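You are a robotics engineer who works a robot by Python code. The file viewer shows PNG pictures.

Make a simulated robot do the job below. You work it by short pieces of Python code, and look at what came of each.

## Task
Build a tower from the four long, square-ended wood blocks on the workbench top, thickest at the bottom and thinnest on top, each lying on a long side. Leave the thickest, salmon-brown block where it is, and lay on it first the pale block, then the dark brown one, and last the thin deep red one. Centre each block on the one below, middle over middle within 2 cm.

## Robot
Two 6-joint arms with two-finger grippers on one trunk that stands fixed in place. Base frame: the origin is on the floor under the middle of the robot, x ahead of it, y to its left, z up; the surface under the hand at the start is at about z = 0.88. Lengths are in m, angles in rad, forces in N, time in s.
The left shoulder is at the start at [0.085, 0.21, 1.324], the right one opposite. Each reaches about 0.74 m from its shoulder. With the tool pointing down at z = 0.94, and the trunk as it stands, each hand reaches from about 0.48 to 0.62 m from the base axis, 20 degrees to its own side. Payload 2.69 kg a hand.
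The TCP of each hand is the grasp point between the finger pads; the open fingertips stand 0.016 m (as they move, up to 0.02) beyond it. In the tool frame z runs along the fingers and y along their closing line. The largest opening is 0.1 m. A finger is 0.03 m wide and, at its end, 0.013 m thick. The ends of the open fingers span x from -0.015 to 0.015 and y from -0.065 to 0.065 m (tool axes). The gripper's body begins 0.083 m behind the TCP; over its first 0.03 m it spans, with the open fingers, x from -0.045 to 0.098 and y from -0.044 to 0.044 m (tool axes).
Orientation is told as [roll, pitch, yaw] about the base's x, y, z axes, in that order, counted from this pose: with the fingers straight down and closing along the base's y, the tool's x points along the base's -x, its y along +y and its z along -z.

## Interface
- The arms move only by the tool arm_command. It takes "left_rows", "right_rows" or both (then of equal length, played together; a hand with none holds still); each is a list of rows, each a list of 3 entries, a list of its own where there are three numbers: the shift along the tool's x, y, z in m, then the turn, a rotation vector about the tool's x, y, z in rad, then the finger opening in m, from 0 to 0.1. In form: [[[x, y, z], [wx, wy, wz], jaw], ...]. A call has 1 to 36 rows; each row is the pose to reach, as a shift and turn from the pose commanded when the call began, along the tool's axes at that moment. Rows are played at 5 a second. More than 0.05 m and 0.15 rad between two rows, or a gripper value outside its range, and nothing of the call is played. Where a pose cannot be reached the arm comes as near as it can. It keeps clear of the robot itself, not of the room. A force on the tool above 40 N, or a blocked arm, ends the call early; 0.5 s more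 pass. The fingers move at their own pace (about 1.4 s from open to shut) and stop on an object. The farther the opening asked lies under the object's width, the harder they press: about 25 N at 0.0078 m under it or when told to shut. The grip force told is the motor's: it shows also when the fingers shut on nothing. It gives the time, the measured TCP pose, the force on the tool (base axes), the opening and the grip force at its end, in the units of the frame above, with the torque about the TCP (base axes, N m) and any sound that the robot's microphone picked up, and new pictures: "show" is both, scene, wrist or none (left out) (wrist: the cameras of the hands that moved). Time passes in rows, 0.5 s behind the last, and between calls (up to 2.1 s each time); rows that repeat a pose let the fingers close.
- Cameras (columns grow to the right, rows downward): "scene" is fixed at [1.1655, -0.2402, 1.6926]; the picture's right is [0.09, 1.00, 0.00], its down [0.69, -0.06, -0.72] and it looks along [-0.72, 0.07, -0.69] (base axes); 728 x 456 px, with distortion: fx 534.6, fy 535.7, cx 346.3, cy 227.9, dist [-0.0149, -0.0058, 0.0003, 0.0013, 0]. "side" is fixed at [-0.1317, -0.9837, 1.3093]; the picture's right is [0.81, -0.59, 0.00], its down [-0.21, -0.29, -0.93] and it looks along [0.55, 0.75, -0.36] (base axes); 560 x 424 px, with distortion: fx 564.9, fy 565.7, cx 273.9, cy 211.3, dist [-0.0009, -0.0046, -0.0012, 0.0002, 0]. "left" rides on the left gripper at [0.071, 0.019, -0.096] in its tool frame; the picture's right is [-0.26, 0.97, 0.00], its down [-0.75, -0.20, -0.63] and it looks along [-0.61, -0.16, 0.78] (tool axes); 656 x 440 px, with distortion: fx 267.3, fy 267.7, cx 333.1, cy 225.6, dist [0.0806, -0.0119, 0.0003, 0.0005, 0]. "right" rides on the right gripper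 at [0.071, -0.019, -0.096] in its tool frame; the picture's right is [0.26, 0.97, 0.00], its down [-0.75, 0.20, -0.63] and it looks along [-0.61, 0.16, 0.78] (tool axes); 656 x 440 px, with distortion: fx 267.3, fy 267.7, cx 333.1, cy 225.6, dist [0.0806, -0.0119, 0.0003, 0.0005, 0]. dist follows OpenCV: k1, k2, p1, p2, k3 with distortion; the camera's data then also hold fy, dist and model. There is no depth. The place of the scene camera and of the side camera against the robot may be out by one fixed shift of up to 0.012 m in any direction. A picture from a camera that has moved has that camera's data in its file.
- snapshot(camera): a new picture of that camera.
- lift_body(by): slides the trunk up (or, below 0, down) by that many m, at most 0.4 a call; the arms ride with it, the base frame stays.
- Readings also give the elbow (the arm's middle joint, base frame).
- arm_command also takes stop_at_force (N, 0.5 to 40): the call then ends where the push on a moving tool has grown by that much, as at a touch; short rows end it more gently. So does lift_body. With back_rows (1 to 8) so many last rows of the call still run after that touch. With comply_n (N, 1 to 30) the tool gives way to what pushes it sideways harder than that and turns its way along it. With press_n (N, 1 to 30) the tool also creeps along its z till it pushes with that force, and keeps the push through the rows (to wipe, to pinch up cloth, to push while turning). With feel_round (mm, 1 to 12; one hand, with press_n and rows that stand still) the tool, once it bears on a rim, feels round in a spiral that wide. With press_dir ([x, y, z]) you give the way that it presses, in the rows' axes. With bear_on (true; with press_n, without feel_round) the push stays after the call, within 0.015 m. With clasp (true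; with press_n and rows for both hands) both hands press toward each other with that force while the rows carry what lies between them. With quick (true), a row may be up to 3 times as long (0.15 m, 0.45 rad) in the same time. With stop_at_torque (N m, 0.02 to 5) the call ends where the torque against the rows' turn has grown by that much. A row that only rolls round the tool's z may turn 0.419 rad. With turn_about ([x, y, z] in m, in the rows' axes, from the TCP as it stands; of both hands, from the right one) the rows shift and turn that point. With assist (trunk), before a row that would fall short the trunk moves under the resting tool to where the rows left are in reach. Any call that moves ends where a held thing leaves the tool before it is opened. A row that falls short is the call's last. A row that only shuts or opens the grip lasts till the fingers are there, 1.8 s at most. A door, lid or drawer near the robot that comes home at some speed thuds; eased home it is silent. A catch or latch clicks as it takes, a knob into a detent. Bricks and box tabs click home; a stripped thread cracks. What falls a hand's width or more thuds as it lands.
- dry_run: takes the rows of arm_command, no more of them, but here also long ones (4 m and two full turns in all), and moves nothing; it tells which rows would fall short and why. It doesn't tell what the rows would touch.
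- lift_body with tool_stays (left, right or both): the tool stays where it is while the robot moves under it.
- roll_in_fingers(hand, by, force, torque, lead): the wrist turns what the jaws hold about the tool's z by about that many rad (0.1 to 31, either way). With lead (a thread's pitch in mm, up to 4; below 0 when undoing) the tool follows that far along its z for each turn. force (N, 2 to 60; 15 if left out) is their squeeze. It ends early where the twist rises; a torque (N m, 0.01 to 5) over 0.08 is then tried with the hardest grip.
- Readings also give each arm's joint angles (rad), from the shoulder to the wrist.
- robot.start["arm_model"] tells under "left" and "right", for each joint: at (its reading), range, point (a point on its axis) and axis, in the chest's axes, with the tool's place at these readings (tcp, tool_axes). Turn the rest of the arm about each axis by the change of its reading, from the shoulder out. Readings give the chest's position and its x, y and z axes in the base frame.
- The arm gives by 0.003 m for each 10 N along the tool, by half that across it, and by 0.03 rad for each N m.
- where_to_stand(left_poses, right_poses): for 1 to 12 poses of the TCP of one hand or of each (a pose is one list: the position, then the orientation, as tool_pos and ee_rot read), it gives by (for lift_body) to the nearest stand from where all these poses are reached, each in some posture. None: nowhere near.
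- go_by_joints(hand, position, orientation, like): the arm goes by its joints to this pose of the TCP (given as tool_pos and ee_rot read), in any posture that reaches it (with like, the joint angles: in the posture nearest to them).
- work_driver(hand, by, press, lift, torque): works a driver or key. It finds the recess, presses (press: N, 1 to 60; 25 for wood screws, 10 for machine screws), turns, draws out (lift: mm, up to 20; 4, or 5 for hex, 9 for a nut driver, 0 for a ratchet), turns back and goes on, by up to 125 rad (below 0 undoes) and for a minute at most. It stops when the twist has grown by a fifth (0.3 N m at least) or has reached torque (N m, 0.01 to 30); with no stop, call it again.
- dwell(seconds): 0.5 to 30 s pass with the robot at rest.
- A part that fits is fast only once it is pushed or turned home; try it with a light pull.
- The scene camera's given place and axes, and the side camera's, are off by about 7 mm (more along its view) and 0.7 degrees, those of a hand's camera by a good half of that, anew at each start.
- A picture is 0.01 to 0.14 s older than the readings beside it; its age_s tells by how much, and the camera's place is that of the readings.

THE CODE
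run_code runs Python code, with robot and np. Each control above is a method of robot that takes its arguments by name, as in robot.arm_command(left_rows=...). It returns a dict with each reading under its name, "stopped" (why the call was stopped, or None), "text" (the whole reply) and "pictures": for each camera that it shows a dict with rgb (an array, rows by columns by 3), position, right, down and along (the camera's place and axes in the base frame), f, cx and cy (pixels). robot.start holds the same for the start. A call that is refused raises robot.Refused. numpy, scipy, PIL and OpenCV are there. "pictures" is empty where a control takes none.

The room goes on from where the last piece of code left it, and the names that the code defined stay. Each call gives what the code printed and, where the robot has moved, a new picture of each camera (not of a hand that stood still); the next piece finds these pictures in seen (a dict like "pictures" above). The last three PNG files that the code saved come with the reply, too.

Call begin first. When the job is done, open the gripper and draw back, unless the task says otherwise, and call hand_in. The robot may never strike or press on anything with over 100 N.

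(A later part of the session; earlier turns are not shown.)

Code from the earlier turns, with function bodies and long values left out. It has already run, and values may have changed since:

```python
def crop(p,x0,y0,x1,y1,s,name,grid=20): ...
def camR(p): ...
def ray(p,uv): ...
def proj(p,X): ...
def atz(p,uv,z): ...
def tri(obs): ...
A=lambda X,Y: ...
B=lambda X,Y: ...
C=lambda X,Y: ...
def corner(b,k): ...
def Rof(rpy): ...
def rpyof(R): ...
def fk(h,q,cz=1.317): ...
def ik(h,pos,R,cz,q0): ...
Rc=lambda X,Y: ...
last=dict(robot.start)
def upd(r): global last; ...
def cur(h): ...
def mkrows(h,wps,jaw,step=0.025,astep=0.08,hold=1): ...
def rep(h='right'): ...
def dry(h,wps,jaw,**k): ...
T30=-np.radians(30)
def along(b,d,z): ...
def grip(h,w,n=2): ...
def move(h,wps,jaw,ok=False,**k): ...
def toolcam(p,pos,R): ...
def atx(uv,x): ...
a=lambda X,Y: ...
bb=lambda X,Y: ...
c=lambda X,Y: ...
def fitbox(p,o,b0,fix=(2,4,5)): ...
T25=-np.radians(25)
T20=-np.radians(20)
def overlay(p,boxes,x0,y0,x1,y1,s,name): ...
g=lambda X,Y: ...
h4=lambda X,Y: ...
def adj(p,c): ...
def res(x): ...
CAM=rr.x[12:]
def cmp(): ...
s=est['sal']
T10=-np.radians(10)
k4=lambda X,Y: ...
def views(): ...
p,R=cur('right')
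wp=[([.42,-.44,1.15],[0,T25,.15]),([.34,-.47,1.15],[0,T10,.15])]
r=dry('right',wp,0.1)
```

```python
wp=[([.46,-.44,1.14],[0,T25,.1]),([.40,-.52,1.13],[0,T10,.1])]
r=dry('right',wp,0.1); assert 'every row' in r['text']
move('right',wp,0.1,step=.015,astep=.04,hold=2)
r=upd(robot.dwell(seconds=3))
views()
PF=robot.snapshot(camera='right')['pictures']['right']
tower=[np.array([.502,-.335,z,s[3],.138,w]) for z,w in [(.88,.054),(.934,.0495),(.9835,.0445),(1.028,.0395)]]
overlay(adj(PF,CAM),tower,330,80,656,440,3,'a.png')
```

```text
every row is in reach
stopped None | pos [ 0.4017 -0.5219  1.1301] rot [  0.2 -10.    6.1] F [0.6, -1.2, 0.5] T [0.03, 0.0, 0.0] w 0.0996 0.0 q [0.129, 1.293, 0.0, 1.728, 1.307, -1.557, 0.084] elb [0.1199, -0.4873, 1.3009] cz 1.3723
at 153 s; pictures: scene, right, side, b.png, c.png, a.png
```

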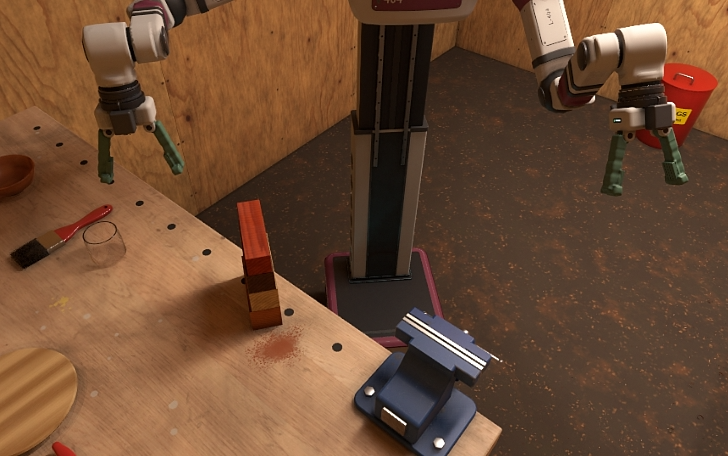

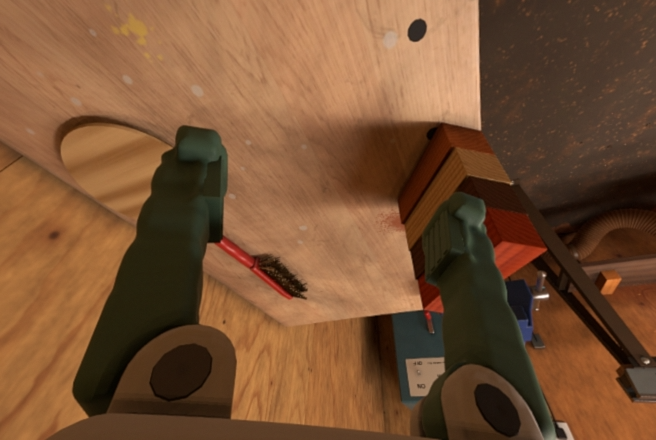

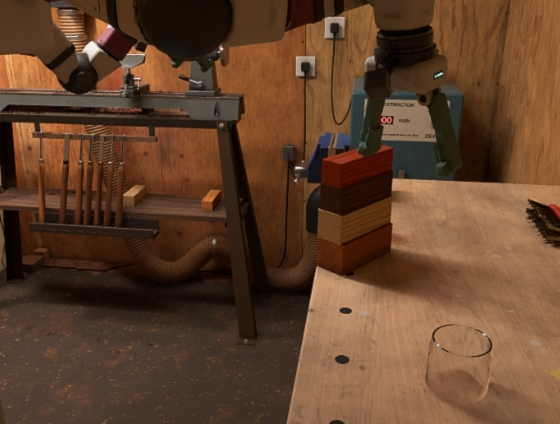

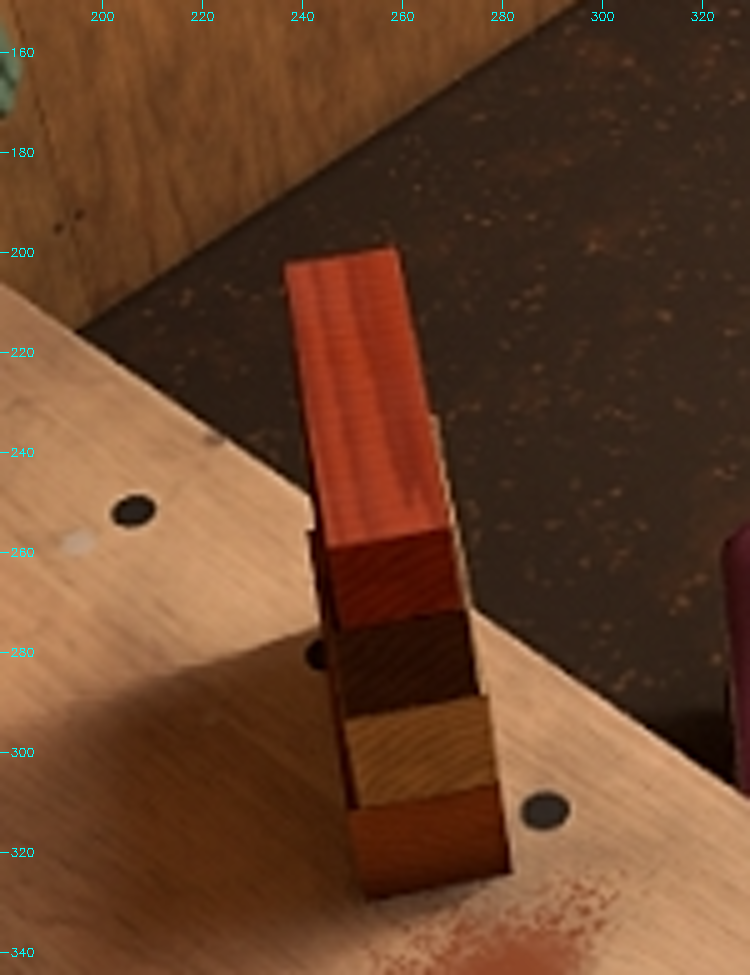

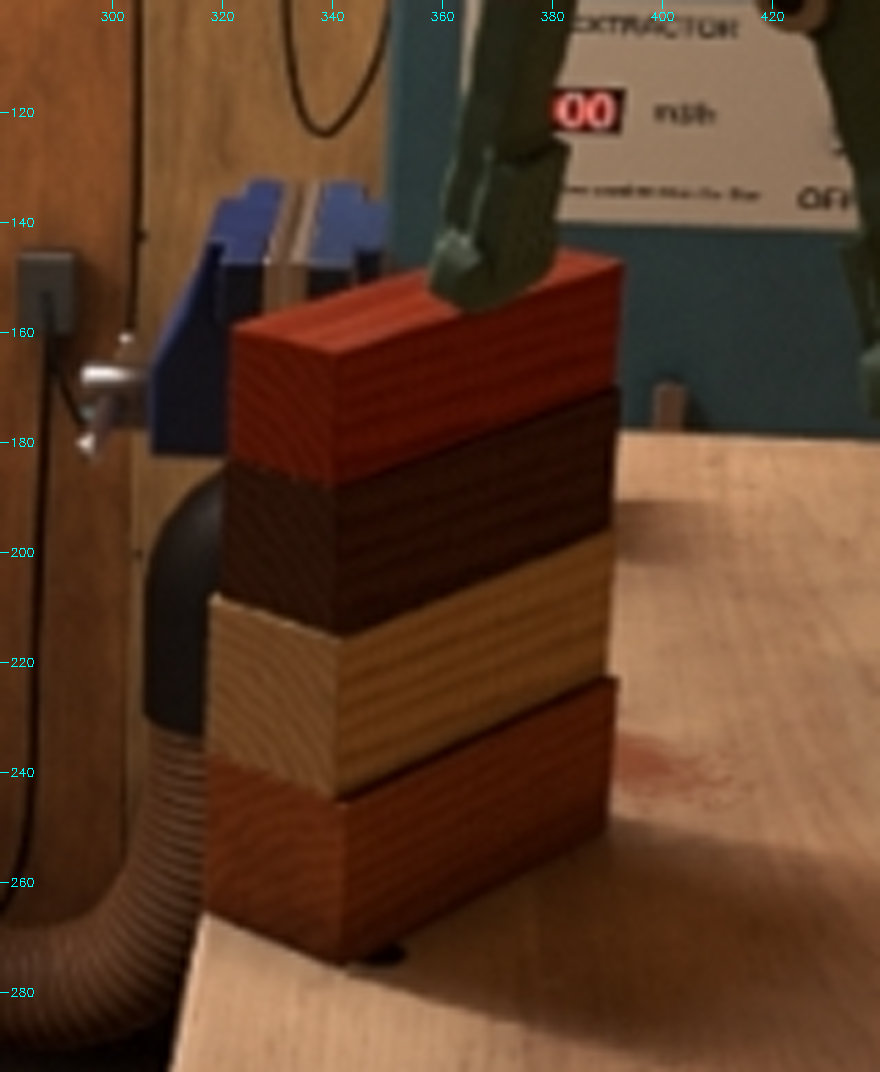

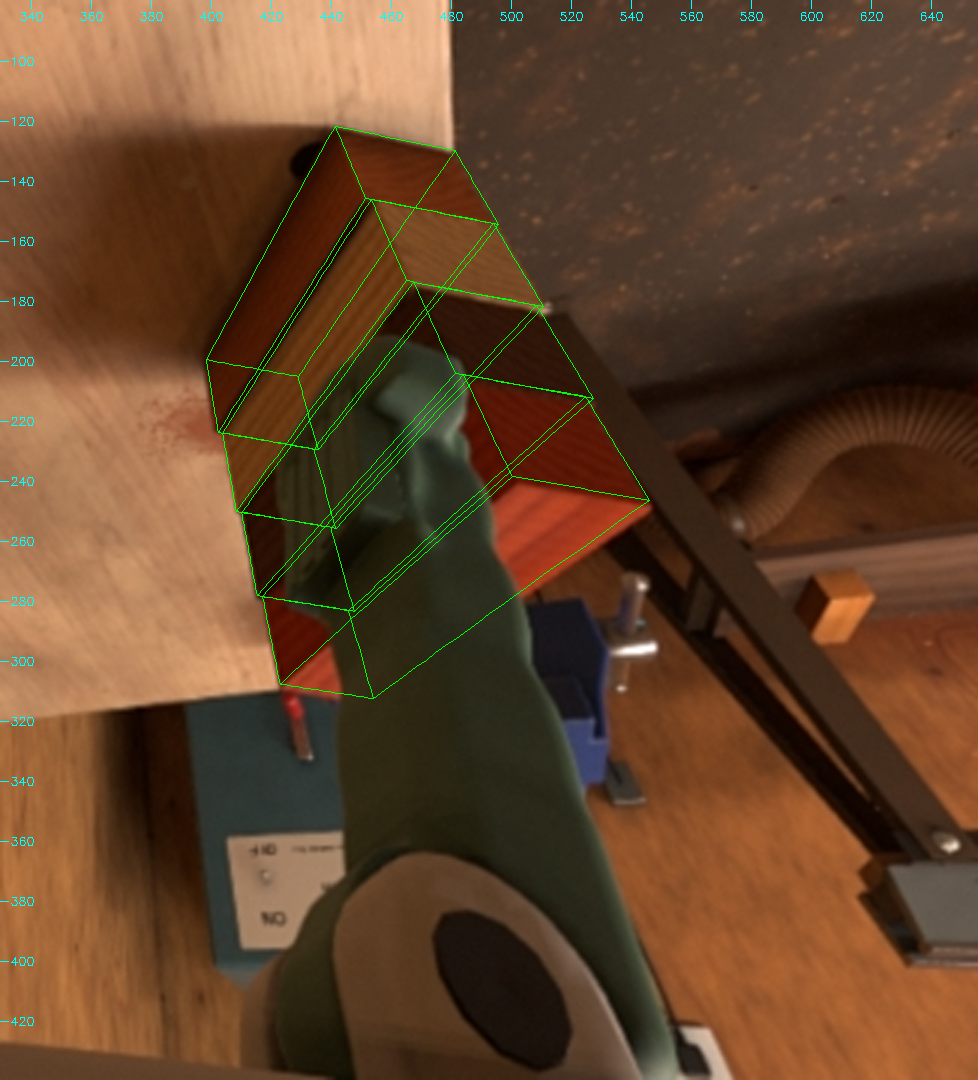

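Request:
hand_in()

```text
Handed in.
```

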